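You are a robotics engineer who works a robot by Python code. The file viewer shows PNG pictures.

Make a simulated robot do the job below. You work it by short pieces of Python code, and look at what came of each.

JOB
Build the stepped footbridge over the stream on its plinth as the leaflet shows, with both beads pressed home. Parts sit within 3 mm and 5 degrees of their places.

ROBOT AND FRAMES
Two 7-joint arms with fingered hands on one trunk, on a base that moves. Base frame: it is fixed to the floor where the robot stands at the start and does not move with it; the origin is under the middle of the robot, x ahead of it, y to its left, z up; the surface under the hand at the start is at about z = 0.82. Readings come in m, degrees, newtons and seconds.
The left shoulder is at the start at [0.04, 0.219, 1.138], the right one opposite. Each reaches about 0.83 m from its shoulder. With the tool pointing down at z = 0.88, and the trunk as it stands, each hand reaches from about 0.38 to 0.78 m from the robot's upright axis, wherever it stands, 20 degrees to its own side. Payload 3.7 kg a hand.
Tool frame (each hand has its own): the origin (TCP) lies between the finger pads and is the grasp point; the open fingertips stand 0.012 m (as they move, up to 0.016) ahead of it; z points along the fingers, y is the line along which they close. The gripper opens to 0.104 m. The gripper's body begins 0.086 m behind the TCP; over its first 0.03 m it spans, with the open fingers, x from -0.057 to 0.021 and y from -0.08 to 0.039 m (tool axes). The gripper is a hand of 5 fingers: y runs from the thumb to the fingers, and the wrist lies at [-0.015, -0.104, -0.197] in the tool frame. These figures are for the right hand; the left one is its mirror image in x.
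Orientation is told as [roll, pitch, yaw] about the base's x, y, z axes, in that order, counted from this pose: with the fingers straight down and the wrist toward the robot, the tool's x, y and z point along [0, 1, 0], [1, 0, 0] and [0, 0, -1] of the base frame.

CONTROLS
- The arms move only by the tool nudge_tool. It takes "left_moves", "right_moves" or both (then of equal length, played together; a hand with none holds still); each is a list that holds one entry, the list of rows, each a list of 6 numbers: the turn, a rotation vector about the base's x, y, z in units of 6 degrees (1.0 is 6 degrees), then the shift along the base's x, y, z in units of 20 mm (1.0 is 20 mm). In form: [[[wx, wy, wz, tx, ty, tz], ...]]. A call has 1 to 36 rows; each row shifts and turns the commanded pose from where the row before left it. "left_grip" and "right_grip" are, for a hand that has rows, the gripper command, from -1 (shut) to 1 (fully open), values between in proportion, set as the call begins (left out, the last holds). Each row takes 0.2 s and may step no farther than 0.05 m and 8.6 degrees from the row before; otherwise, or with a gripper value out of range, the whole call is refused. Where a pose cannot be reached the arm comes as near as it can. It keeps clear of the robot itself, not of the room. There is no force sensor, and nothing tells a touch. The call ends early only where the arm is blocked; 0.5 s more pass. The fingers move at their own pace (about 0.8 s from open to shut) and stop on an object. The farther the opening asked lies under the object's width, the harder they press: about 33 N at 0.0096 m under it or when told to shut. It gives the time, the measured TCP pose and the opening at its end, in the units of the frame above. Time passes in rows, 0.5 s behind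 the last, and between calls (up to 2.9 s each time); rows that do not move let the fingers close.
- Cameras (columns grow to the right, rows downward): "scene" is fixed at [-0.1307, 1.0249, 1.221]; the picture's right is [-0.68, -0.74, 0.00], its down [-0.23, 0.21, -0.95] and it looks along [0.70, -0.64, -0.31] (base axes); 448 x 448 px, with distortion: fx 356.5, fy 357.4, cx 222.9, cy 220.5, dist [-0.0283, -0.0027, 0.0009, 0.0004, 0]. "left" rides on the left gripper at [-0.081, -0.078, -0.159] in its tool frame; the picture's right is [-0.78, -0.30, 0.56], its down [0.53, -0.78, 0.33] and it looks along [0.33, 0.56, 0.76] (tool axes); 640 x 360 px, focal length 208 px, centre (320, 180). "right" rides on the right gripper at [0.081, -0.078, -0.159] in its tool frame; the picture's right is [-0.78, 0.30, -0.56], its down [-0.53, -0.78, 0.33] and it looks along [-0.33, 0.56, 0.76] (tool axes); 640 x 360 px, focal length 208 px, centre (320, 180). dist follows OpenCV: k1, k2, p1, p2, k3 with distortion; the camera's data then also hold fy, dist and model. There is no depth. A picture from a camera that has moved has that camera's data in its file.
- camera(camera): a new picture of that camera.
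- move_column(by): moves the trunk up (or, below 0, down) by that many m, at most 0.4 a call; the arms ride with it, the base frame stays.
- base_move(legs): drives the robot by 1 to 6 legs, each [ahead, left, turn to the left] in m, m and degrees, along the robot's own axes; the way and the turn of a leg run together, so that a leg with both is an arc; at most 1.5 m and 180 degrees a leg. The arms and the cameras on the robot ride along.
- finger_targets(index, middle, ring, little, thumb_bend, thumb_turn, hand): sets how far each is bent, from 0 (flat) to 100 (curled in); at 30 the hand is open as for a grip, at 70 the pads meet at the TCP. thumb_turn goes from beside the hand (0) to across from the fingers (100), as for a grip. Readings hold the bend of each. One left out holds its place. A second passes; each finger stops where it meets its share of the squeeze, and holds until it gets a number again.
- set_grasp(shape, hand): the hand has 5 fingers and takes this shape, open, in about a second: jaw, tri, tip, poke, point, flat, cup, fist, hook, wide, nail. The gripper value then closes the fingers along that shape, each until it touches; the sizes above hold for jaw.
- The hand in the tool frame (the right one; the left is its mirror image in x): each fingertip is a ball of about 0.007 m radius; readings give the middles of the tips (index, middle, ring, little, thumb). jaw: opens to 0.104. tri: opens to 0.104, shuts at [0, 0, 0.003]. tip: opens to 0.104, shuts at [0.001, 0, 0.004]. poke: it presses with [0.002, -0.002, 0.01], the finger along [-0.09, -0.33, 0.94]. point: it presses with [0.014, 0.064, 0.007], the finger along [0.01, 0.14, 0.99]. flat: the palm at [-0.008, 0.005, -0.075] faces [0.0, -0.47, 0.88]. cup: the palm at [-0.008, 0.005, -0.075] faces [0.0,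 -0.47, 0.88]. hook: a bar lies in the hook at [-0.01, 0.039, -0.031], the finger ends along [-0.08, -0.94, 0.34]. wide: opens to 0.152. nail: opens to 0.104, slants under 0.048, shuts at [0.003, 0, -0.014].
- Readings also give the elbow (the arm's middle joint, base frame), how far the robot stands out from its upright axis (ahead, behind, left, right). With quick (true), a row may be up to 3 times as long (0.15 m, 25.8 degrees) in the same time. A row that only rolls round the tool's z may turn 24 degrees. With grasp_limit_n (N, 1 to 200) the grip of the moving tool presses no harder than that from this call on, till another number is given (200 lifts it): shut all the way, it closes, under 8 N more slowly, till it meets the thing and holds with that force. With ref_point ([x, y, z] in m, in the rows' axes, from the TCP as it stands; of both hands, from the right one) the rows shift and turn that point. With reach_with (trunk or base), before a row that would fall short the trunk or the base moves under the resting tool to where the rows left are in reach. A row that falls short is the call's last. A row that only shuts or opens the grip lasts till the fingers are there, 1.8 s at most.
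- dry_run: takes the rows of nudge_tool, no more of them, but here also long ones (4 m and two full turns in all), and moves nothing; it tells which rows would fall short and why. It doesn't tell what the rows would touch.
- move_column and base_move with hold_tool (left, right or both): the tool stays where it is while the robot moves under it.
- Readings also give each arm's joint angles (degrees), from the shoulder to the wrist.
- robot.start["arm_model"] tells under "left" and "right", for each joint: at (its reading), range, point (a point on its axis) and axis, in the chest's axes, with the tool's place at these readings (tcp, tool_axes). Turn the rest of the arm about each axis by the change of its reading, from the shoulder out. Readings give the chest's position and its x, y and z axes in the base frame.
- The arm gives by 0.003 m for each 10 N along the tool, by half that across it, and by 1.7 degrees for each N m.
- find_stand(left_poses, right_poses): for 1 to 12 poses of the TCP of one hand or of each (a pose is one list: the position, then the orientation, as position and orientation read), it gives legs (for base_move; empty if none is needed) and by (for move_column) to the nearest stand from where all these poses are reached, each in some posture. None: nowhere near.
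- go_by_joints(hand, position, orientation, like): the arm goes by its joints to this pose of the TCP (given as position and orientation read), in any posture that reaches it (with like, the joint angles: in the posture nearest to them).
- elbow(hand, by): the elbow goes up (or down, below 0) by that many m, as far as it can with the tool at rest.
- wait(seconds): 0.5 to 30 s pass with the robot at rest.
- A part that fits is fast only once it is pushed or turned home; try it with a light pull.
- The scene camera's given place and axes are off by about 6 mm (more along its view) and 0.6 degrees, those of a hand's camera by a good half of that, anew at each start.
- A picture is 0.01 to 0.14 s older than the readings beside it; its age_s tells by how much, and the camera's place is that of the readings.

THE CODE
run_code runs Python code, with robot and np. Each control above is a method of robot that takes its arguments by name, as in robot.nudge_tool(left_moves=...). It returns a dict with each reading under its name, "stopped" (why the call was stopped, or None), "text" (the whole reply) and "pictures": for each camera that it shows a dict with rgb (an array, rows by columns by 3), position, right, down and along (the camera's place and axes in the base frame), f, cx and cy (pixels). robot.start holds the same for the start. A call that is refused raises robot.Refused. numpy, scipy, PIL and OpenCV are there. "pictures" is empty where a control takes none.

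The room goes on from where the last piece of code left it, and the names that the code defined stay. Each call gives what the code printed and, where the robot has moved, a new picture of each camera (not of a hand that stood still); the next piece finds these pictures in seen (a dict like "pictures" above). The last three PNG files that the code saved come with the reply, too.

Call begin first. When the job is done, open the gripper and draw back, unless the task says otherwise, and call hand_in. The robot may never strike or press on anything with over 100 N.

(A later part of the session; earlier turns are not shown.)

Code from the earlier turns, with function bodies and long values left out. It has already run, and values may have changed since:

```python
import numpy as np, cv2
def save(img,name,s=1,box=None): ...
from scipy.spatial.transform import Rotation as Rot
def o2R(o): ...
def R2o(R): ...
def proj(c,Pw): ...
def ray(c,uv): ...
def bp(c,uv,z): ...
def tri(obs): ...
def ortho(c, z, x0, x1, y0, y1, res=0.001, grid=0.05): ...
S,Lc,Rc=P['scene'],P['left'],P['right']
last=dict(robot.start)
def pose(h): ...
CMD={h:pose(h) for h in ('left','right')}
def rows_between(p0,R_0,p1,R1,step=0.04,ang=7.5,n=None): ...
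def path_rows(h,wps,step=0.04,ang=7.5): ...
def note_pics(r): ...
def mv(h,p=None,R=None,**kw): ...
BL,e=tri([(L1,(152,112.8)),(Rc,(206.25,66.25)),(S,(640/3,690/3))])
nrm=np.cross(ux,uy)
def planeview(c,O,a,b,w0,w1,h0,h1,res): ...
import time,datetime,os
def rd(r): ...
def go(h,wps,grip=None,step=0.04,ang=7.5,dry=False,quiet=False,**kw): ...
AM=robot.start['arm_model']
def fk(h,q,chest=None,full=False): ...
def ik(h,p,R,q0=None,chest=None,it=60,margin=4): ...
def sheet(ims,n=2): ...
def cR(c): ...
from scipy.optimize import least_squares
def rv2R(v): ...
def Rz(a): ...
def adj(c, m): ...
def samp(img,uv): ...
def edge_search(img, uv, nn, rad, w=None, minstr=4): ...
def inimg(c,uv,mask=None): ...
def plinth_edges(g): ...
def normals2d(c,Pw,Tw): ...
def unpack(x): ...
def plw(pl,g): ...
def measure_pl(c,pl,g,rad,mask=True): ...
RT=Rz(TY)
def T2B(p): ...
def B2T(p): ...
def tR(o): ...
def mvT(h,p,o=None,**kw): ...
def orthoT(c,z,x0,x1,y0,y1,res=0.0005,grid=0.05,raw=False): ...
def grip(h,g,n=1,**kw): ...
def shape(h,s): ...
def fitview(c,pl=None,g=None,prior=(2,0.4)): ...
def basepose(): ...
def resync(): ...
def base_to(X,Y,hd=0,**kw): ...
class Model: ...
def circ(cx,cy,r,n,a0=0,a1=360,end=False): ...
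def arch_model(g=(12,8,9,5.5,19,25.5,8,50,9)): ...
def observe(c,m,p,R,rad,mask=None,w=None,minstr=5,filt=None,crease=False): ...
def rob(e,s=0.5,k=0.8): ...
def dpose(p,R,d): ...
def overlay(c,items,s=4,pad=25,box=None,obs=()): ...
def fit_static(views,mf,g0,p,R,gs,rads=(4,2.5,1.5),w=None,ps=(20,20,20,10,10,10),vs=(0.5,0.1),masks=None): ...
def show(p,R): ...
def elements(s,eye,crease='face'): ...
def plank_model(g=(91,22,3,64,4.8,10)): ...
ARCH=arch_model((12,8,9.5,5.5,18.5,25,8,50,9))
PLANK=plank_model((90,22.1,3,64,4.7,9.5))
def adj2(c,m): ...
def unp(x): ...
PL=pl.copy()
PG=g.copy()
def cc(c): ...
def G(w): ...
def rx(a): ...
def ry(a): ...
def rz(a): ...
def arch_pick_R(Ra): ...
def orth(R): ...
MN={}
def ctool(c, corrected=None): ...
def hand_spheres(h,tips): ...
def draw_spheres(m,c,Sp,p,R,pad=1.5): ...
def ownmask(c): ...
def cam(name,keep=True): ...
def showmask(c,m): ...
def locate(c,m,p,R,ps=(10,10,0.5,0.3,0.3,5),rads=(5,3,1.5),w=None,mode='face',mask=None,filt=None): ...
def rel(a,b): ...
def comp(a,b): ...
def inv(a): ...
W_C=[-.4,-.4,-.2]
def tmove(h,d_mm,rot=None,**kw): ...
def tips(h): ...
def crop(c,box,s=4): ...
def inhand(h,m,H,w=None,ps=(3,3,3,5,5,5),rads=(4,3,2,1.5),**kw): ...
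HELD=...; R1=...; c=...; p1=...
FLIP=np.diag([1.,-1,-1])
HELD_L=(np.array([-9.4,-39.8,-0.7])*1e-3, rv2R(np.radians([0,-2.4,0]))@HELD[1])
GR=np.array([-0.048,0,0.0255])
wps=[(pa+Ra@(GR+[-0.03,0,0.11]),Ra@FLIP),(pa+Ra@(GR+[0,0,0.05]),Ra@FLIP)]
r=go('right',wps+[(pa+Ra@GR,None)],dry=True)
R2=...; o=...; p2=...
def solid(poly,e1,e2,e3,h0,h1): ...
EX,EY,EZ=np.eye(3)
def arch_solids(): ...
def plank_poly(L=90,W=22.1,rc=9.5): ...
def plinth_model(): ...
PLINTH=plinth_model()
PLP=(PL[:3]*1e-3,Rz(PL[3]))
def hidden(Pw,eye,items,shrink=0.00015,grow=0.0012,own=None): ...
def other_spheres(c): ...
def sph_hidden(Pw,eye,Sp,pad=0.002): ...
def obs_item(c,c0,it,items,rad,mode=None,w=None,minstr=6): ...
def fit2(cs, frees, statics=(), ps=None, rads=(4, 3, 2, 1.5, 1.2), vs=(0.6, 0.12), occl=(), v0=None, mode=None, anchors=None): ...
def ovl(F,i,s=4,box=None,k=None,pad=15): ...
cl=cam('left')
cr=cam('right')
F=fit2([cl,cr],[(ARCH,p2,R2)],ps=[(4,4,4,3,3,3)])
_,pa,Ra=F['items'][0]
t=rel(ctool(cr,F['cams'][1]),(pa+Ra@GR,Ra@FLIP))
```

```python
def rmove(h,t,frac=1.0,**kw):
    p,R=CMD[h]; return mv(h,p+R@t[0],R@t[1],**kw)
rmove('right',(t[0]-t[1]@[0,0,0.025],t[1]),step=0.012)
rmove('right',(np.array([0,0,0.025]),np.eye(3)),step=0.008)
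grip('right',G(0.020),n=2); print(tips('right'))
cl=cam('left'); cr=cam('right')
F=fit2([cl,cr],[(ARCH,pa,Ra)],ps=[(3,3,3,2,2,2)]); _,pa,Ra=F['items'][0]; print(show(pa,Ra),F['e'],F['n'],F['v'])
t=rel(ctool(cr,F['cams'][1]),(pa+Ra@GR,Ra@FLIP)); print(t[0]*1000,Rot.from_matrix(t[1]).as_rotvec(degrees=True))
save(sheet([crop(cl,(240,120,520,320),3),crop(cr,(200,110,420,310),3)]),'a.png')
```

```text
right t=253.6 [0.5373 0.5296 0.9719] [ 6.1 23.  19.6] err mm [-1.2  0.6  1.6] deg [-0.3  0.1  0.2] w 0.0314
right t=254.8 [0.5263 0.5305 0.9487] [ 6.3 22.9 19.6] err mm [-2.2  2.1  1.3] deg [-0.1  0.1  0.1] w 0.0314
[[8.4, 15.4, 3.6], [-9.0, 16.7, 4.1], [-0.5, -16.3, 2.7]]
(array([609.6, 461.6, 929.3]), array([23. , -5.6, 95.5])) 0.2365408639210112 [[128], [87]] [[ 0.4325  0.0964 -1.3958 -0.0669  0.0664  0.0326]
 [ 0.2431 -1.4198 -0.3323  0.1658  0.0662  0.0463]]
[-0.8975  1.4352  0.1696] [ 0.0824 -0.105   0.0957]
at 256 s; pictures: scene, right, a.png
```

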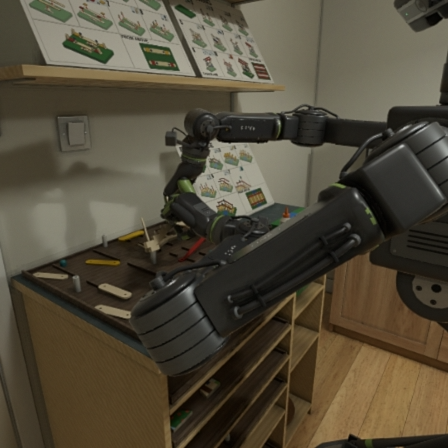

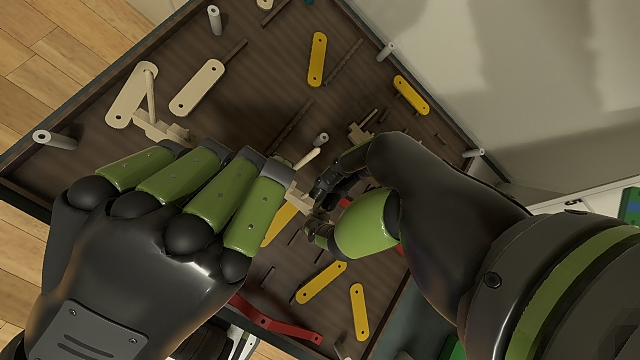

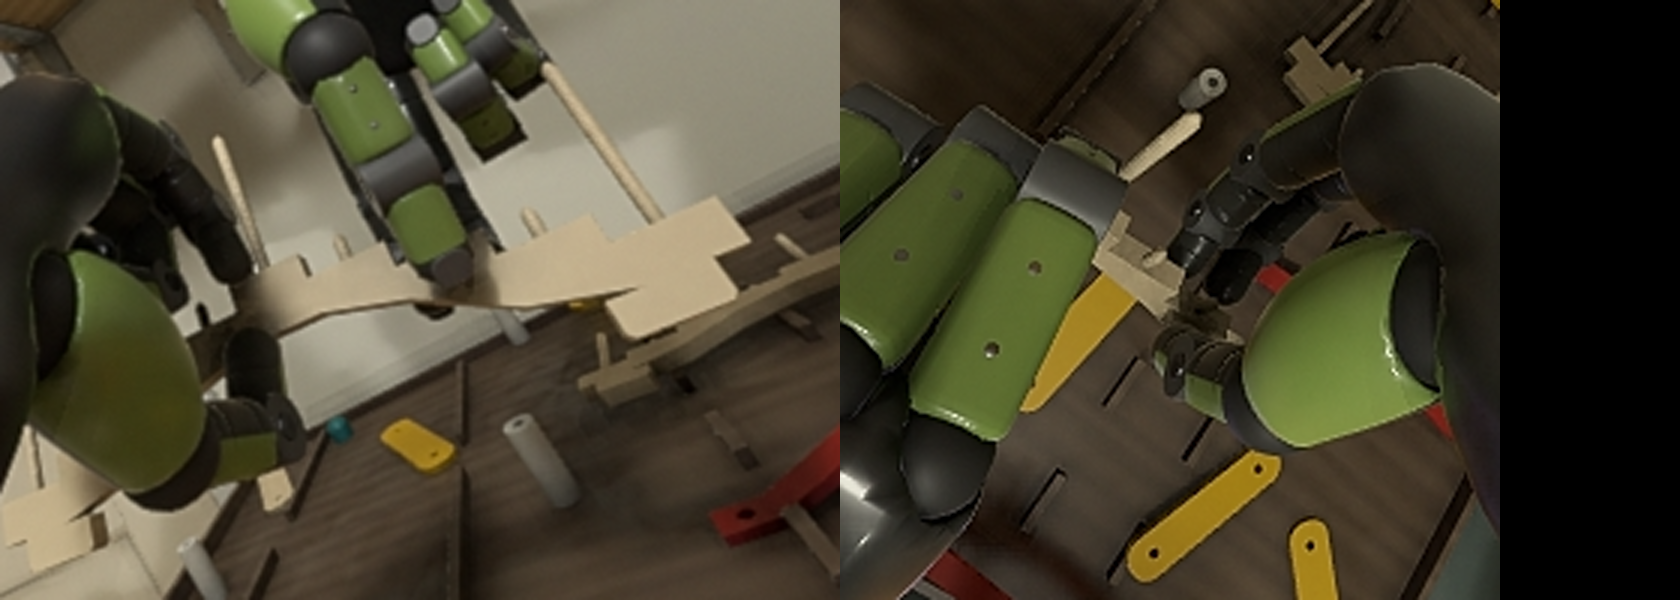

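```python
tmove('right',[-0.5,1.5,0],quiet=True)
r=grip('right',-1,n=4,grasp_limit_n=10); print(r['right_gripper_width'],tips('right'),r['left_gripper_width'])
cl=cam('left'); cr=cam('right')
F=fit2([cl,cr],[(ARCH,pa,Ra)],ps=[(3,3,3,3,3,3)]); _,pa,Ra=F['items'][0]; print(show(pa,Ra),F['e'],F['n'])
ims=[crop(cl,(240,120,520,320),3),crop(cr,(200,110,420,310),3)]
if r['right_gripper_width']>0.003:
    grip('left',G(0.036),n=3)
    tmove('left',[0,0,-50],step=0.012)
    cl=cam('left'); cr=cam('right')
    F=fit2([cl,cr],[(ARCH,pa,Ra)],ps=[(3,3,3,3,3,3)]); _,pa,Ra=F['items'][0]; print(show(pa,Ra),F['e'],F['n'])
    HR=rel(ctool(cr,F['cams'][1]),(pa,Ra)); print(HR[0]*1000,Rot.from_matrix(HR[1]@FLIP).as_rotvec(degrees=True),tips('right'))
    ims+=[ovl(F,0,3,(240,120,520,320)),ovl(F,1,3,(100,60,420,310))]
save(sheet(ims),'a.png')
```

```text
0.0017 [[8.7, 8.0, 3.8], [-9.3, 9.1, 4.2], [-0.4, -9.9, 2.8]] 0.0128
(array([609.4, 461.8, 929.7]), array([26.4, -5.8, 96.2])) 0.28784382931753905 [[122], [75]]
at 258 s; pictures: scene, right, a.png
```

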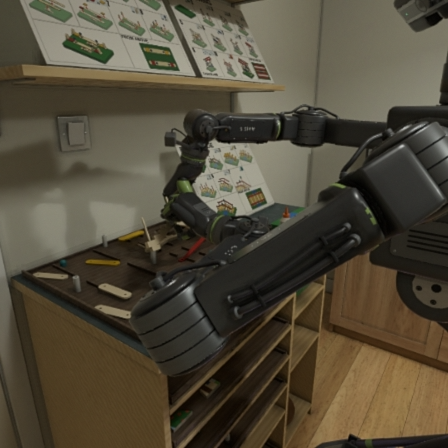

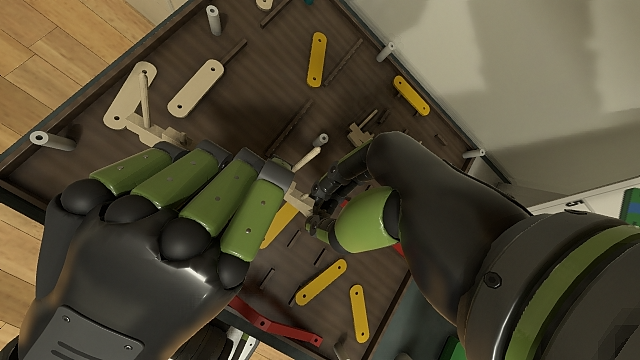

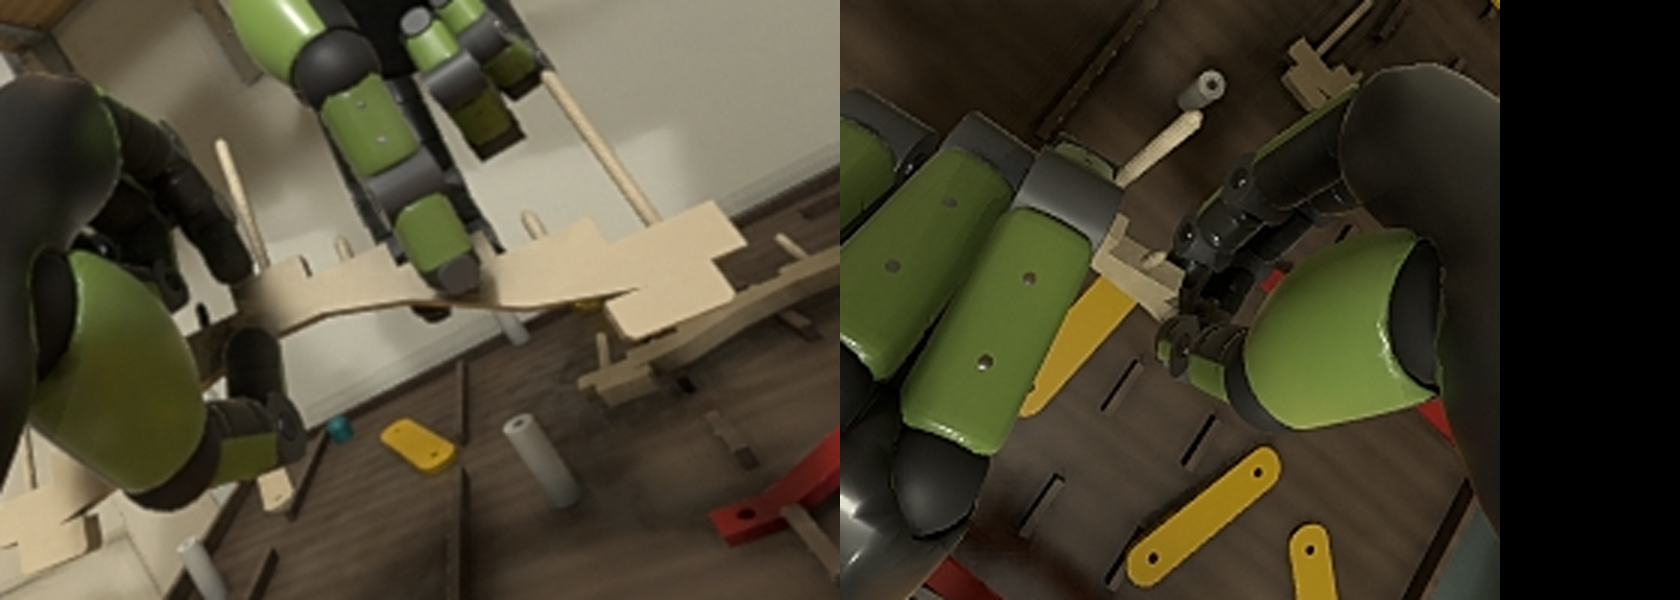

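```python
grip('left',G(0.036),n=3)
tmove('left',[0,0,-50],step=0.012)
cl=cam('left'); cr=cam('right')
F=fit2([cl,cr],[(ARCH,pa,Ra)],ps=[(3,3,3,3,3,3)],rads=(6,5,4,3,2,1.5,1.2)); _,pa,Ra=F['items'][0]; print(show(pa,Ra),F['e'],F['n'])
HR=rel(ctool(cr,F['cams'][1]),(pa,Ra)); print(HR[0]*1000,Rot.from_matrix(HR[1]@FLIP).as_rotvec(degrees=True),tips('right'))
save(sheet([ovl(F,0,3,(240,120,520,320)),ovl(F,1,3,(100,60,420,310))]),'a.png')
```

```text
left t=261.1 [0.4787 0.5802 0.9889] [ -0.5 -60.3  12. ] err mm [-1.5  1.8 -1.1] deg [-0.2 -0.3 -0. ] w 0.0366
(array([609.5, 461.2, 929.2]), array([24.1, -5.1, 98. ])) 0.2111798470162517 [[147], [146]]
[46.6326 -0.8025 26.6338] [ 1.3079 -1.4992 -1.983 ] [[9.3, 7.4, 4.9], [-9.3, 9.1, 4.2], [-0.4, -9.9, 2.8]]
at 261 s; pictures: scene, left, a.png
```

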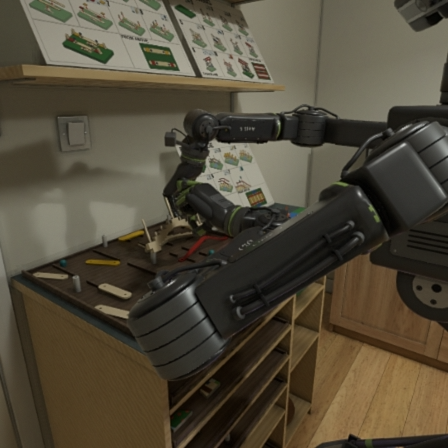

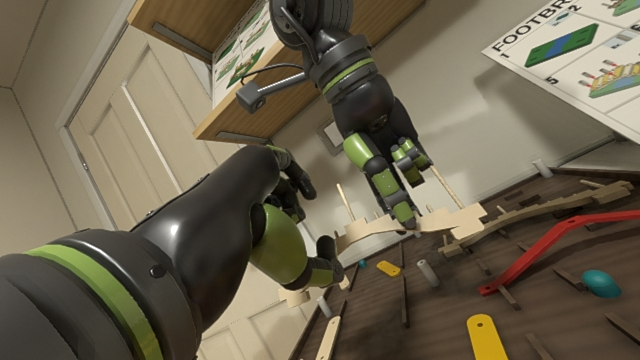

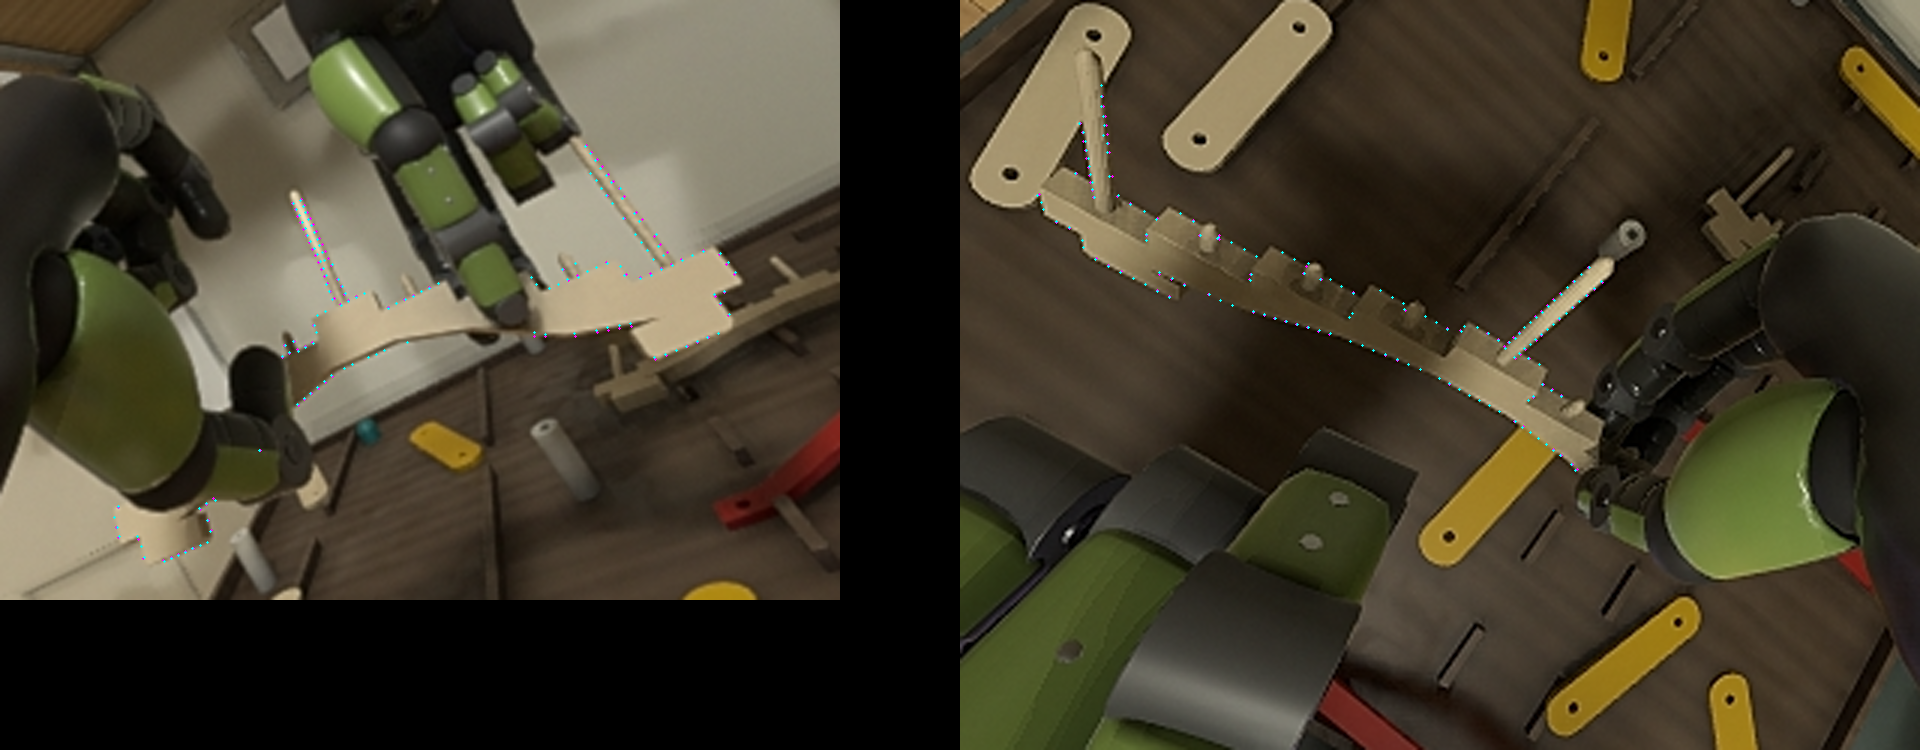

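```python
go('left',[(T2B([0.54,0.56,1.03]),tR([0,-50,0])),(T2B([0.52,0.58,1.08]),tR([0,-10,0]))],step=0.03)
shape('left','tri'); grip('left',G(0.02),grasp_limit_n=200)
mvT('right',[0.60,0.22,1.03],[0,0,0],step=0.02,ang=5)
HR,c,(pa,Ra),o=inhand('right',ARCH,HR,None,mode='sil',ps=(1,1,1,2,2,2),rads=(3,2,1.5))
base_to(0.04,-0.03)
HR,c,(pa,Ra),o=inhand('right',ARCH,HR,None,mode='sil',ps=(1,1,1,2,2,2),rads=(3,2,1.5)); print(last['left_joint angles'],last['right_joint angles'])
```

```text
NOTE {'left hand out of reach, approached as far as the arm can': 'row 2 (row 2: joint 4 at its end (1 is at the shoulder); short by 0.007 m and 1.0 degrees)'}
left t=262.0 [0.4511 0.6125 1.0057] [ -0.5 -55.6  12.1] err mm [ 58.3 -60.2 -74.3] deg [  8.9 -44.7   0.2] w 0.0366
right t=267.8 [0.5432 0.3341 1.0304] [-0.5  0.2 11.6] err mm [-0.3 -2.1  0.4] deg [-0.5  0.1  0. ] w 0.0027
in hand [46.3 -1.3 26.8] shift [-0.3 -0.5  0.2] rot [-1.5  0.9 -0.2] e 0.29 n 103
base (array([ 0.0412, -0.031 ]), -0.09999999999999964) t 270.6 [0.548, 0.358, 0.548, 0.461]
in hand [46.1 -1.5 26.6] shift [-0.2 -0.2 -0.2] rot [ 1.3  0.9 -1.3] e 0.26 n 133
[50.5, 59.4, -78.0, 143.8, -32.1, -82.0, 88.3] [104.1, 38.2, -89.9, 112.0, -112.2, 83.8, -105.3]
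at 271 s; pictures: scene, right, left
```

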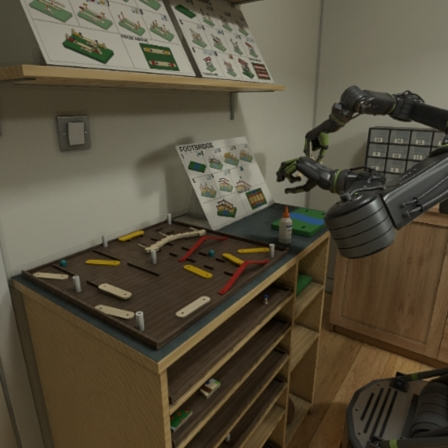

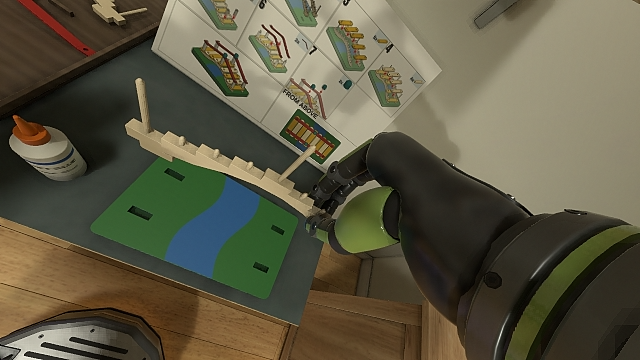

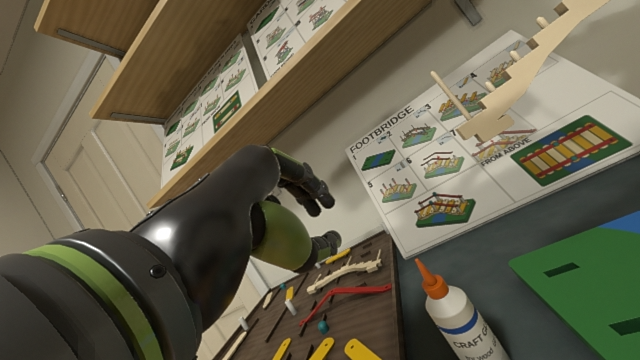

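```python
_go=go
class Short(Exception): pass
def go(h,wps,allow=False,**kw):
    r=_go(h,wps,**kw)
    if r.get('bad') and not allow: raise Short('move fell short')
    return r
def body_spheres(h,p,R,q=None,tp=None):
    Sp=other_spheres({'other':(h,(p,R),np.array(last[h+'_fingertips']) if tp is None else tp)})
    sg=1 if h=='right' else -1
    ex=[np.r_[p+R@np.array([0.045*sg,-0.10,-0.19]),0.03],np.r_[p+R@np.array([-0.015*sg,-0.104,-0.197]),0.05]]
    if q is not None:
        pts=fk(h,q,full=True)[2]
        ex+=[np.r_[pts[5]*(1-t)+pts[3]*t,0.05+0.02*t] for t in np.linspace(0,1,7)]+[np.r_[pts[3]*(1-t)+pts[1]*t,0.06] for t in np.linspace(0.2,0.8,4)]
    return np.r_[Sp,np.array(ex)]
def boxd(P,lo,hi):
    d=np.maximum(np.array(lo)-P,P-np.array(hi)); return np.linalg.norm(np.maximum(d,0),axis=1)+np.minimum(d.max(1),0)
def world_clear(Sp,bridge=True):
    P=B2T(Sp[:,:3]); r=Sp[:,3]; out={}
    out['table']=boxd(P,[0.445,-0.26,0],[0.95,0.70,0.822])-r
    out['tray']=boxd(P,[0.47,0.17,0],[0.94,0.68,0.865])-r
    out['bottle']=boxd(P,[0.498,0.075,0],[0.542,0.125,0.935])-r
    if bridge: out['bridge']=boxd(P,[0.465,-0.21,0],[0.61,0.035,0.94])-r
    out['leaflet']=np.maximum(np.maximum((Sp[:,:3]-BL)@nrm,P[:,2]-1.10),np.maximum(P[:,1]-0.165,-0.27-P[:,1]))-r
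    out['wall']=0.94-P[:,0]-r
    out['shelf']=boxd(P,[0.72,-0.2,1.21],[1.0,0.75,1.9])-r
    out['scenecam']=np.linalg.norm(Sp[:,:3]-S['position'],axis=1)-0.05-r
    return {k:v.min() for k,v in out.items()}
def fakecam(h,p,R):
    t,Rm=MN[h]; Rc_=R@Rm
    return dict(position=p+R@t,right=Rc_[:,0],down=Rc_[:,1],along=Rc_[:,2],f=208.3,cx=320.,cy=180.,name=h,rgb=np.zeros((360,640,3),np.uint8))
def jac(c,P):
    return np.stack([(proj(c,P+1e-3*e)-proj(c,P)) for e in np.eye(3)],-1)
def find_observer(h,targets,holder,hposes,n=6000,seed=0,region=None,margin=0.03,top=5):
    rng=np.random.default_rng(seed); targets=np.array(targets); hs=np.concatenate([body_spheres(holder,p,R,ik(holder,p,R)[0]) for p,R in hposes])
    ch=fakecam(holder,*hposes[0]); Jh=jac(ch,targets); Ih=np.einsum('nki,nkj->nij',Jh,Jh)
    hs0=body_spheres(holder,*hposes[0]); sg=1 if h=='left' else -1
    c0=cam(h,False); mk=cv2.dilate(ownmask(c0),np.ones((9,9),np.uint8)); ctr=B2T(targets.mean(0)); cand=[]
    for i in range(n):
        p=T2B(ctr+[rng.uniform(-0.25,0.12),sg*rng.uniform(-0.1,0.35),rng.uniform(-0.15,0.15)]); o=[rng.uniform(-40,40),rng.uniform(-75,15),sg*rng.uniform(-90,45)]; R=tR(o)
        c=fakecam(h,p,R)
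        if ((targets-c['position'])@c['along']).min()<0.03: continue
        uv=proj(c,targets)
        if not (inimg(c,uv,mk).all() and uv.min()>14 and uv[:,0].max()<626 and uv[:,1].max()<346): continue
        Sp=body_spheres(h,p,R)
        if min(world_clear(Sp).values())<margin: continue
        if (np.linalg.norm(Sp[:,None,:3]-hs[None,:,:3],axis=2)-Sp[:,None,3]-hs[None,:,3]).min()<margin: continue
        vis=~sph_hidden(targets,c['position'],hs0)
        J=jac(c,targets)*vis[:,None,None]; Cv=np.linalg.inv(Ih+np.einsum('nki,nkj->nij',J,J)+0.05*np.eye(3))
        cand.append((np.sqrt(Cv[:,0,0]+Cv[:,1,1]+0.3*Cv[:,2,2]).mean(),p,o))
    cand.sort(key=lambda a:a[0]); out=[]; rg=np.array(AM[h]['range'])
    for sc,p,o in cand[:80]:
        q,e=ik(h,p,tR(o),margin=10)
        if e>1e-3: continue
        Sp=body_spheres(h,p,tR(o),q)
        if min(world_clear(Sp).values())<margin or (np.linalg.norm(Sp[:,None,:3]-hs[None,:,:3],axis=2)-Sp[:,None,3]-hs[None,:,3]).min()<margin*0.7: continue
        out.append((sc,p,o,q)); print(round(sc,2),np.round(B2T(p),3),np.round(o),np.round(q),'cam',np.round(B2T(fakecam(h,p,tR(o))['position']),3))
        if len(out)>=top: break
    return out
def slotpose(side): # arch pose on the plinth; side +1 far, -1 near; arch x along plinth +Y
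    p,R=PLP; return p+R@[side*0.032,0,0], R@np.array([[0,1,0],[-1,0,0],[0,0,1.]]).T
goal=slotpose(1); hp=comp(goal,inv(HR)); print(show(*goal),B2T(hp[0]),R2o(RT.T@hp[1]))
tg=[goal[0]+goal[1]@[x,0,0] for x in (-0.088,0.088)]+[goal[0]+goal[1]@[x,0.064,0] for x in (-0.088,0.088)]
t0=time.time(); ob=find_observer('left',tg,'right',[hp,(hp[0]+[0,0,0.06],hp[1]),(hp[0]+T2B([-0.064,0,0]),hp[1])]); print(time.time()-t0)
```

```text
(array([570.1, -88.2, 841.5]), array([ 0.,  0., 90.])) [ 0.5684 -0.1342  0.8684] [-0.2974 -1.0843 -3.4573]
1.22 [ 0.302 -0.032  0.818] [ -4. -69.  44.] [ -17.  -13.  -62.   80. -126. -105.   95.] cam [ 0.219 -0.209  0.805]
1.24 [ 0.372 -0.036  0.789] [ 38. -75.  -4.] [  -0.   -7.  -70.   68. -114. -105.   90.] cam [ 0.268 -0.192  0.734]
1.25 [ 0.377 -0.014  0.852] [ 12. -69.   9.] [  11.    9.  -86.  101.  -96. -105.   78.] cam [ 0.239 -0.151  0.829]
1.26 [0.353 0.031 0.885] [ 19. -73.  -5.] [  15.   23.  -95.  116. -100. -105.   77.] cam [ 0.201 -0.086  0.845]
1.26 [ 0.324 -0.133  0.701] [  8.  -5. -24.] [ 31.   5. -94. 106. -13. -92.  69.] cam [ 0.198 -0.191  0.839]
5.309790849685669
at 271 s; pictures: none, as the robot has not moved
```

```python
import inspect
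def find_observer(h,targets,holder,hposes,n=9000,seed=0,margin=0.03,top=5,zc=0.93,pitch=(-50,15),yaw=(-70,30),roll=25):
    rng=np.random.default_rng(seed); targets=np.array(targets); hs=np.concatenate([body_spheres(holder,p,R,ik(holder,p,R)[0]) for p,R in hposes])
    ch=fakecam(holder,*hposes[0]); Jh=jac(ch,targets); Ih=np.einsum('nki,nkj->nij',Jh,Jh)
    hs0=body_spheres(holder,*hposes[0]); sg=1 if h=='left' else -1
    c0=cam(h,False); mk=cv2.dilate(ownmask(c0),np.ones((9,9),np.uint8)); ctr=B2T(targets.mean(0)); cand=[]
    for i in range(n):
        p=T2B(ctr+[rng.uniform(-0.22,0.12),sg*rng.uniform(-0.1,0.35),rng.uniform(-0.1,0.15)]); o=[rng.uniform(-roll,roll),rng.uniform(*pitch),sg*rng.uniform(*yaw)]; R=tR(o)
        c=fakecam(h,p,R)
        if c['position'][2]<zc or ((targets-c['position'])@c['along']).min()<0.03: continue
        uv=proj(c,targets)
        if not (inimg(c,uv,mk).all() and uv.min()>14 and uv[:,0].max()<626 and uv[:,1].max()<346): continue
        Sp=body_spheres(h,p,R)
        if min(world_clear(Sp).values())<margin: continue
        if (np.linalg.norm(Sp[:,None,:3]-hs[None,:,:3],axis=2)-Sp[:,None,3]-hs[None,:,3]).min()<margin: continue
        vis=~sph_hidden(targets,c['position'],hs0)
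        J=jac(c,targets)*vis[:,None,None]; Cv=np.linalg.inv(Ih+np.einsum('nki,nkj->nij',J,J)+0.05*np.eye(3))
        cand.append((np.sqrt(Cv[:,0,0]+Cv[:,1,1]+0.3*Cv[:,2,2]).mean(),p,o))
    cand.sort(key=lambda a:a[0]); out=[]
    for sc,p,o in cand[:80]:
        q,e=ik(h,p,tR(o),margin=10)
        if e>1e-3: continue
        Sp=body_spheres(h,p,tR(o),q)
        if min(world_clear(Sp).values())<margin or (np.linalg.norm(Sp[:,None,:3]-hs[None,:,:3],axis=2)-Sp[:,None,3]-hs[None,:,3]).min()<margin*0.7: continue
        out.append((sc,p,o,q)); print(round(sc,2),np.round(B2T(p),3),np.round(o),np.round(q),'cam',np.round(B2T(fakecam(h,p,tR(o))['position']),3))
        if len(out)>=top: break
    return out
ob=find_observer('left',tg,'right',[hp,(hp[0]+[0,0,0.06],hp[1]),(hp[0]+T2B([-0.064,0,0]),hp[1])],n=20000,top=8)
```

```text
1.3 [ 0.331 -0.094  0.755] [-15.   4. -38.] [ 51.  26. -93. 121.  26. -64.  69.] cam [ 0.255 -0.084  0.935]
1.31 [ 0.338 -0.169  0.763] [-16.  -1.  -3.] [ 30.   4. -84. 113.  -6. -92.  89.] cam [ 0.254 -0.198  0.937]
1.31 [ 0.364 -0.182  0.783] [-15.   4.  10.] [ 13. -11. -63. 106. -21. -98.  73.] cam [ 0.306 -0.23   0.963]
1.32 [0.354 0.027 0.863] [ -1. -39.  29.] [  -2.    5.  -71.  125.  -82. -105.   64.] cam [ 0.249 -0.119  0.939]
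1.32 [ 0.407 -0.001  0.926] [ 18. -49.   7.] [  15.    3.  -75.  123.  -78. -105.   46.] cam [ 0.278 -0.144  0.952]
1.32 [0.394 0.009 0.88 ] [ 12. -37.  17.] [   6.   -1.  -67.  122.  -75. -104.   48.] cam [ 0.287 -0.141  0.944]
1.35 [ 0.384 -0.08   0.799] [  0. -10.  19.] [   4.  -11.  -59.  111.  -50. -104.   58.] cam [ 0.311 -0.193  0.941]
1.35 [ 0.337 -0.162  0.793] [-20.   9. -10.] [ 35.   8. -76. 117.  14. -91.  85.] cam [ 0.285 -0.174  0.981]
at 271 s; pictures: none, as the robot has not moved
```

```python
mvT('left',[0.53,0.16,1.04],[0,-35,0],step=0.03)
base_to(-0.035,-0.06,hold_tool='right')
print(B2T(pose('left')[0]),B2T(pose('right')[0]))
wps=[(T2B([0.39,0.08,1.02]),tR([5,-38,8])),(T2B([0.39,0.02,0.92]),tR([10,-40,10]))]
r=go('left',wps,dry=True)
if 'every row is in reach' in r: go('left',wps,step=0.03)
print(last['left_joint angles'],world_clear(body_spheres('left',*pose('left'),last['left_joint angles'])))
mv('right',hp[0]+[0,0,0.035],hp[1],step=0.02)
cl=cam('left'); cr=cam('right')
F=fit2([cl,cr],[(ARCH,*comp(ctool(cr),HR))],[(PLINTH,*PLP)],ps=[(2,2,2,2,2,2)],vs=(1.5,0.25)); _,pa,Ra=F['items'][0]; print(show(pa,Ra),F['e'],F['n'],F['v'],F['sd'][:6])
save(sheet([ovl(F,0,3),ovl(F,1,3)]),'a.png')
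```

```text
NOTE {'left hand out of reach, approached as far as the arm can': 'row 1 (row 1: joint 4 at its end (1 is at the shoulder); short by 0.01 m and 5.0 degrees)'}
left t=271.1 [0.4693 0.2485 1.009 ] [ -0.2 -54.2  11.6] err mm [-17.7 -14.8 -31. ] deg [  3.7 -18.8  -0.1] w 0.0212
Traceback (most recent call last):
  File "code50", line 2, in <module>
    mvT('left',[0.53,0.16,1.04],[0,-35,0],step=0.03)
    ~~~^^^^^^^^^^^^^^^^^^^^^^^^^^^^^^^^^^^^^^^^^^^^^
  File "code17", line 8, in mvT
    def mvT(h,p,o=None,**kw): return mv(h,T2B(p) if p is not None else None,tR(o) if o is not None else None,**kw)
                                     ~~^^^^^^^^^^^^^^^^^^^^^^^^^^^^^^^^^^^^^^^^^^^^^^^^^^^^^^^^^^^^^^^^^^^^^^^^^^^
  File "code4", line 33, in mv
    def mv(h,p=None,R=None,**kw): return go(h,[(p,R)],**kw)
                                         ~~^^^^^^^^^^^^^^^^
  File "code48", line 6, in go
    if r.get('bad') and not allow: raise Short('move fell short')
                                   ^^^^^^^^^^^^^^^^^^^^^^^^^^^^^^
Short: move fell short
at 271 s; pictures: scene
```

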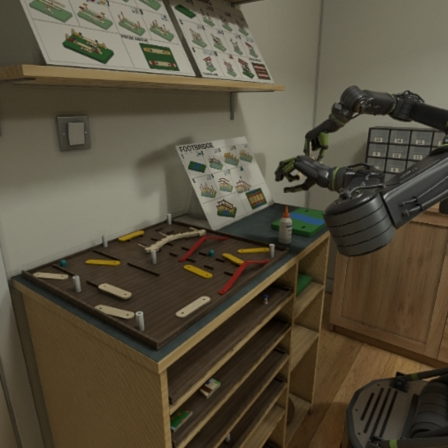

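```python
base_to(-0.035,-0.06,hold_tool='both')
print(B2T(pose('left')[0]),B2T(pose('right')[0]),last['left_joint angles'])
wps=[(T2B([0.46,0.12,1.02]),tR([3,-35,4])),(T2B([0.40,0.03,0.96]),tR([8,-35,8])),(T2B([0.39,0.02,0.92]),tR([10,-38,10]))]
r=go('left',wps,dry=True)
if 'every row is in reach' in r: go('left',wps,step=0.03)
print(last['left_joint angles'],world_clear(body_spheres('left',*pose('left'),last['left_joint angles'])))
mv('right',hp[0]+[0,0,0.035],hp[1],step=0.02)
cl=cam('left'); cr=cam('right')
F=fit2([cl,cr],[(ARCH,*comp(ctool(cr),HR))],[(PLINTH,*PLP)],ps=[(2,2,2,2,2,2)],vs=(1.5,0.25)); _,pa,Ra=F['items'][0]; print(show(pa,Ra),F['e'],F['n'],F['v'],F['sd'][:6])
save(sheet([ovl(F,0,3),ovl(F,1,3)]),'a.png')
```

```text
base (array([-0.0356, -0.0604]), -0.40000000000000036) t 273.4 [0.625, 0.357, 0.554, 0.411]
[0.5104 0.1489 1.0075] [ 0.5401 -0.142   1.0301] [56.2, 60.6, -73.8, 129.5, -22.5, -67.1, 91.0]
9 every row is in reach
left fingertips at the last pose, as now bent (base frame): [[0.396, 0.096, 0.927], [0.388, 0.112, 0.93], [0.333, 0.096, 0.964], [0.324, 0.103, 0.969], [0.366, 0.093, 0.908]]
left t=276.8 [0.3788 0.0965 0.9206] [ 10.1 -38.   21.8] err mm [ 0.8 -1.5  0.6] deg [0.1 0.  0.3] w 0.0212
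[28.0, 14.0, -66.4, 129.5, -47.5, -109.7, 52.0] {'table': np.float64(0.10068290280704609), 'tray': np.float64(0.16011897753531174), 'bottle': np.float64(0.09673036017320258), 'bridge': np.float64(0.04885111354966904), 'leaflet': np.float64(0.33085541233735344), 'wall': np.float64(0.523851113549669), 'shelf': np.float64(0.3951241984980998), 'scenecam': np.float64(0.761737306849327)}
right t=279.3 [ 0.5841 -0.017   0.9043] [-0.3 -0.9  8.5] err mm [0.4 0.2 0.9] deg [-0.   0.2  0.4] w 0.0024
(array([568.6, -88.6, 876.2]), array([ 0.2,  1.6, 90.3])) 0.12942529453273618 [[209, 169], [148, 129]] [[ 0.4329 -0.8944 -1.7805 -0.0642 -0.156   0.0277]
 [-0.2104  0.2505  0.8596 -0.0214  0.016  -0.0443]] [0.1823 0.1092 0.1331 0.0873 0.1975 0.088 ]
at 279 s; pictures: scene, right, left
```

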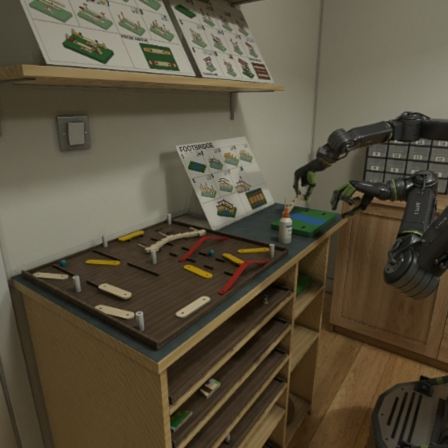

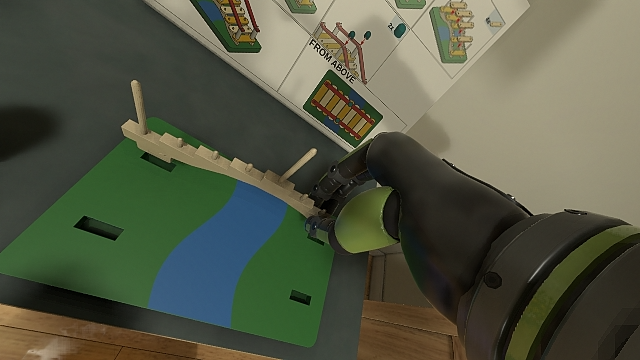

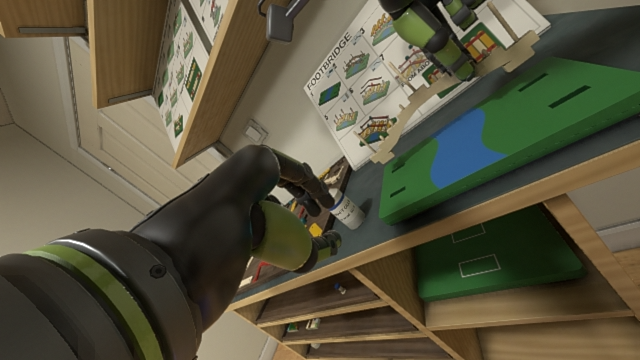

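```python
def servo(h,cur,goal,**kw):
    D=comp(goal,inv(cur)); p,R=comp(D,CMD[h]); return mv(h,p,orth(R),**kw)
def up(g,mm): return g[0]+[0,0,mm*1e-3],g[1]
def errs(cur,goal):
    t=rel(goal,cur); return np.round(t[0]*1000,2),np.round(Rot.from_matrix(t[1]).as_rotvec(degrees=True),2)
def look(m,H,holder,statics,ps=(1.5,1.5,1.5,1.5,1.5,1.5),vs=(1.5,0.25),**kw):
    cl=cam('left'); cr=cam('right'); cs=[cl,cr]; k=0 if holder=='left' else 1
    F=fit2(cs,[(m,*comp(ctool(cs[k]),H))],statics,ps=[ps],vs=vs,**kw); cur=F['items'][0][1:]
    H2=rel(ctool(cs[k],F['cams'][k]),cur); F['cur']=cur; F['H']=H2
    print(' hand shift',np.round((H2[0]-H[0])*1000,1),np.round(Rot.from_matrix(H2[1]@H[1].T).as_rotvec(degrees=True),1),'e %.2f'%F['e'],F['n'],'sd',np.round(F['sd'][:6],2))
    return F
HR=rel(ctool(cr,F['cams'][1]),(pa,Ra)); ST=[(PLINTH,*PLP)]
servo('right',(pa,Ra),up(goal,14),step=0.008)
F=look(ARCH,HR,'right',ST); HR=F['H']; print(errs(F['cur'],goal))
servo('right',F['cur'],up(goal,11.5),step=0.008)
F=look(ARCH,HR,'right',ST); HR=F['H']; print(errs(F['cur'],goal))
save(ovl(F,0,4,(350,20,600,220)),'a.png'); save(ovl(F,1,4,(70,60,360,320)),'b.png')
```

```text
right t=280.3 [ 0.5852 -0.018   0.8823] [ 1.5 -1.   7.8] err mm [ 0.1 -0.7  0.9] deg [ 0.1  0.2 -0.1] w 0.0024
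 hand shift [0.  0.  0.1] [-0.  -0.1 -0. ] e 0.15 [[218, 163], [148, 122]] sd [0.17 0.1  0.14 0.09 0.19 0.09]
(array([ 0.36, -0.91, 14.35]), array([-0.16, -0.  , -0.26]))
right t=280.9 [ 0.5846 -0.0184  0.8786] [ 1.3 -1.2  8.4] err mm [ 0.  -0.6  0.1] deg [ 0.  -0.2  0.3] w 0.0025
 hand shift [-0.  -0.  -0.1] [ 0.  -0.   0.1] e 0.14 [[212, 135], [151, 123]] sd [0.17 0.11 0.14 0.09 0.19 0.09]
(array([-0.37,  0.55, 11.72]), array([-0.19,  0.06,  0.21]))
at 281 s; pictures: scene, right, a.png, b.png
```

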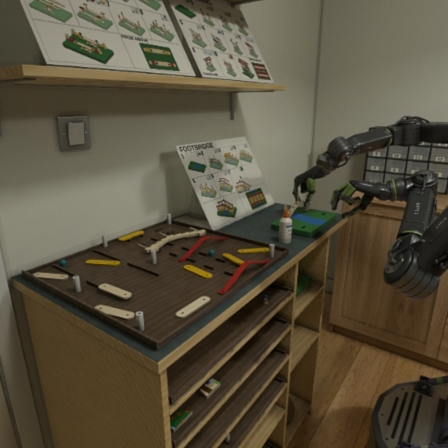

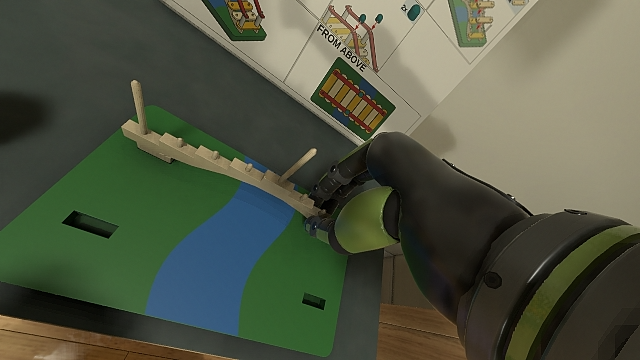

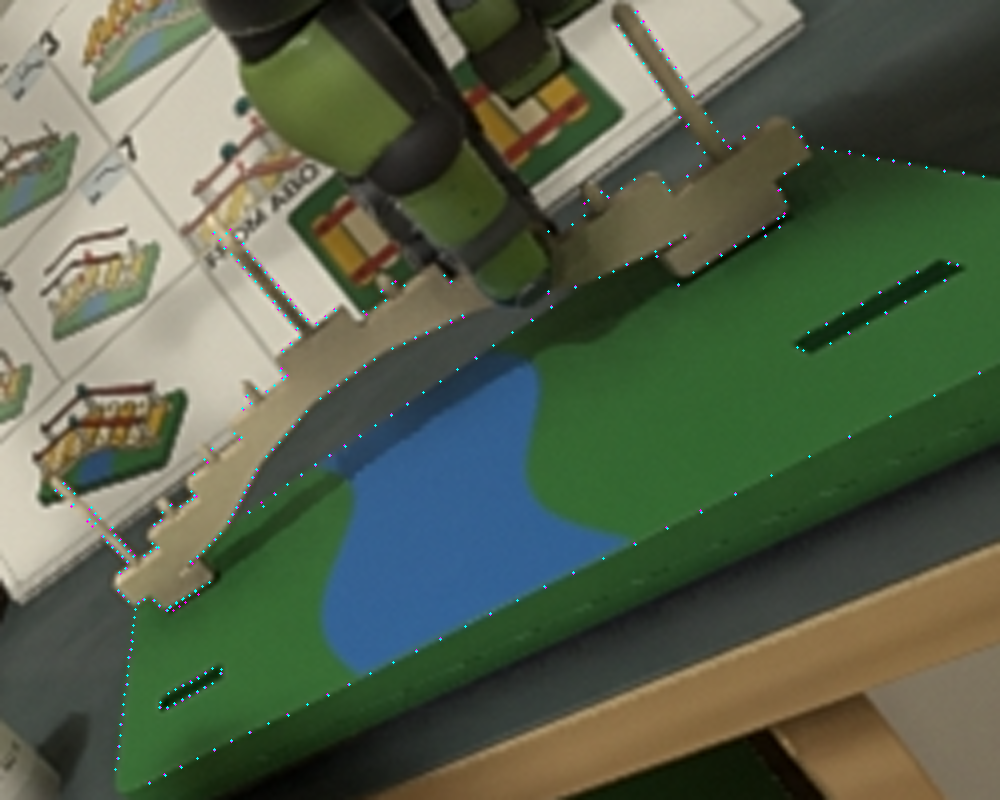

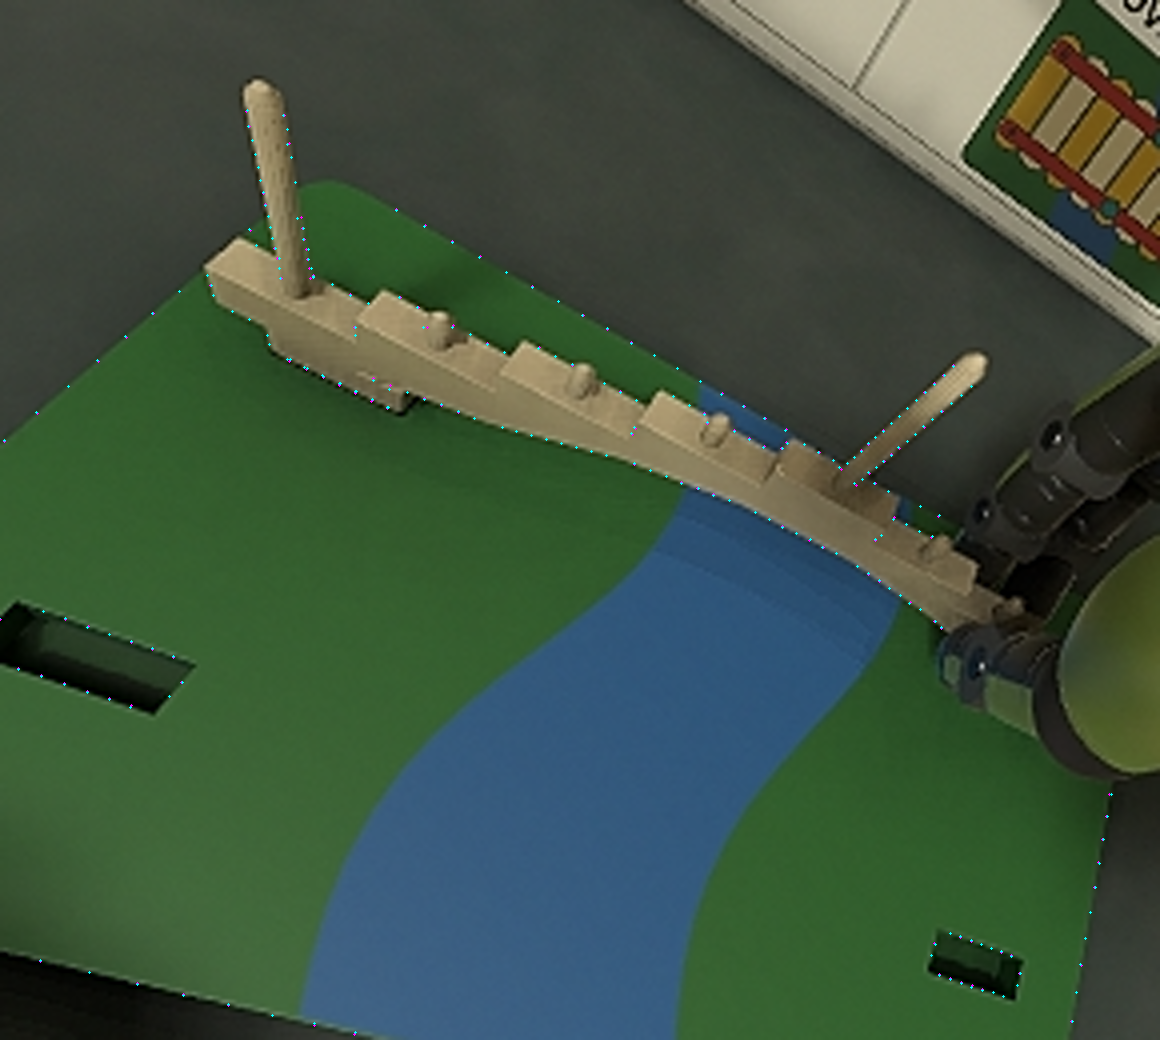

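```python
def blend(cur,goal,g):
    t=rel(goal,cur); return comp(goal,(t[0]*(1-g)*np.array([1,1,0])+[0,0,0],rv2R(Rot.from_matrix(t[1]).as_rotvec()*(1-g))))
def step_down(h,F,goal,dz,g=0.6,**kw):
    cur=F['cur']; z=(cur[0]-goal[0])[2]*1000
    return servo(h,cur,up(blend(cur,goal,g),z-dz),quiet=True,**kw)
for k in range(6):
    z0=errs(F['cur'],goal)[0][2]; dz=min(2.2,z0+0.3)
    step_down('right',F,goal,dz)
    F=look(ARCH,HR,'right',ST); HR=F['H']; e=errs(F['cur'],goal); print(e)
    if z0-e[0][2]<dz-1.2 or abs(e[1]).max()>1.2 or e[0][2]<0.4: break
save(sheet([ovl(F,0,3,(350,20,600,220)),ovl(F,1,3,(70,60,360,260))]),'a.png')
```

```text
hand shift [ 0.7  0.7 -0.8] [0.7 0.6 0.6] e 0.14 [[211, 137], [146, 115]] sd [0.17 0.11 0.14 0.09 0.19 0.09]
(array([ 0.36,  0.01, 10.45]), array([ 0.56, -0.56, -0.35]))
 hand shift [ 0.   0.2 -0.1] [-0.  -0.1  0.1] e 0.14 [[221, 139], [145, 115]] sd [0.17 0.11 0.14 0.09 0.2  0.09]
(array([ 0.3 , -0.05,  9.59]), array([ 0.21, -0.04, -0.42]))
at 282 s; pictures: scene, a.png
```

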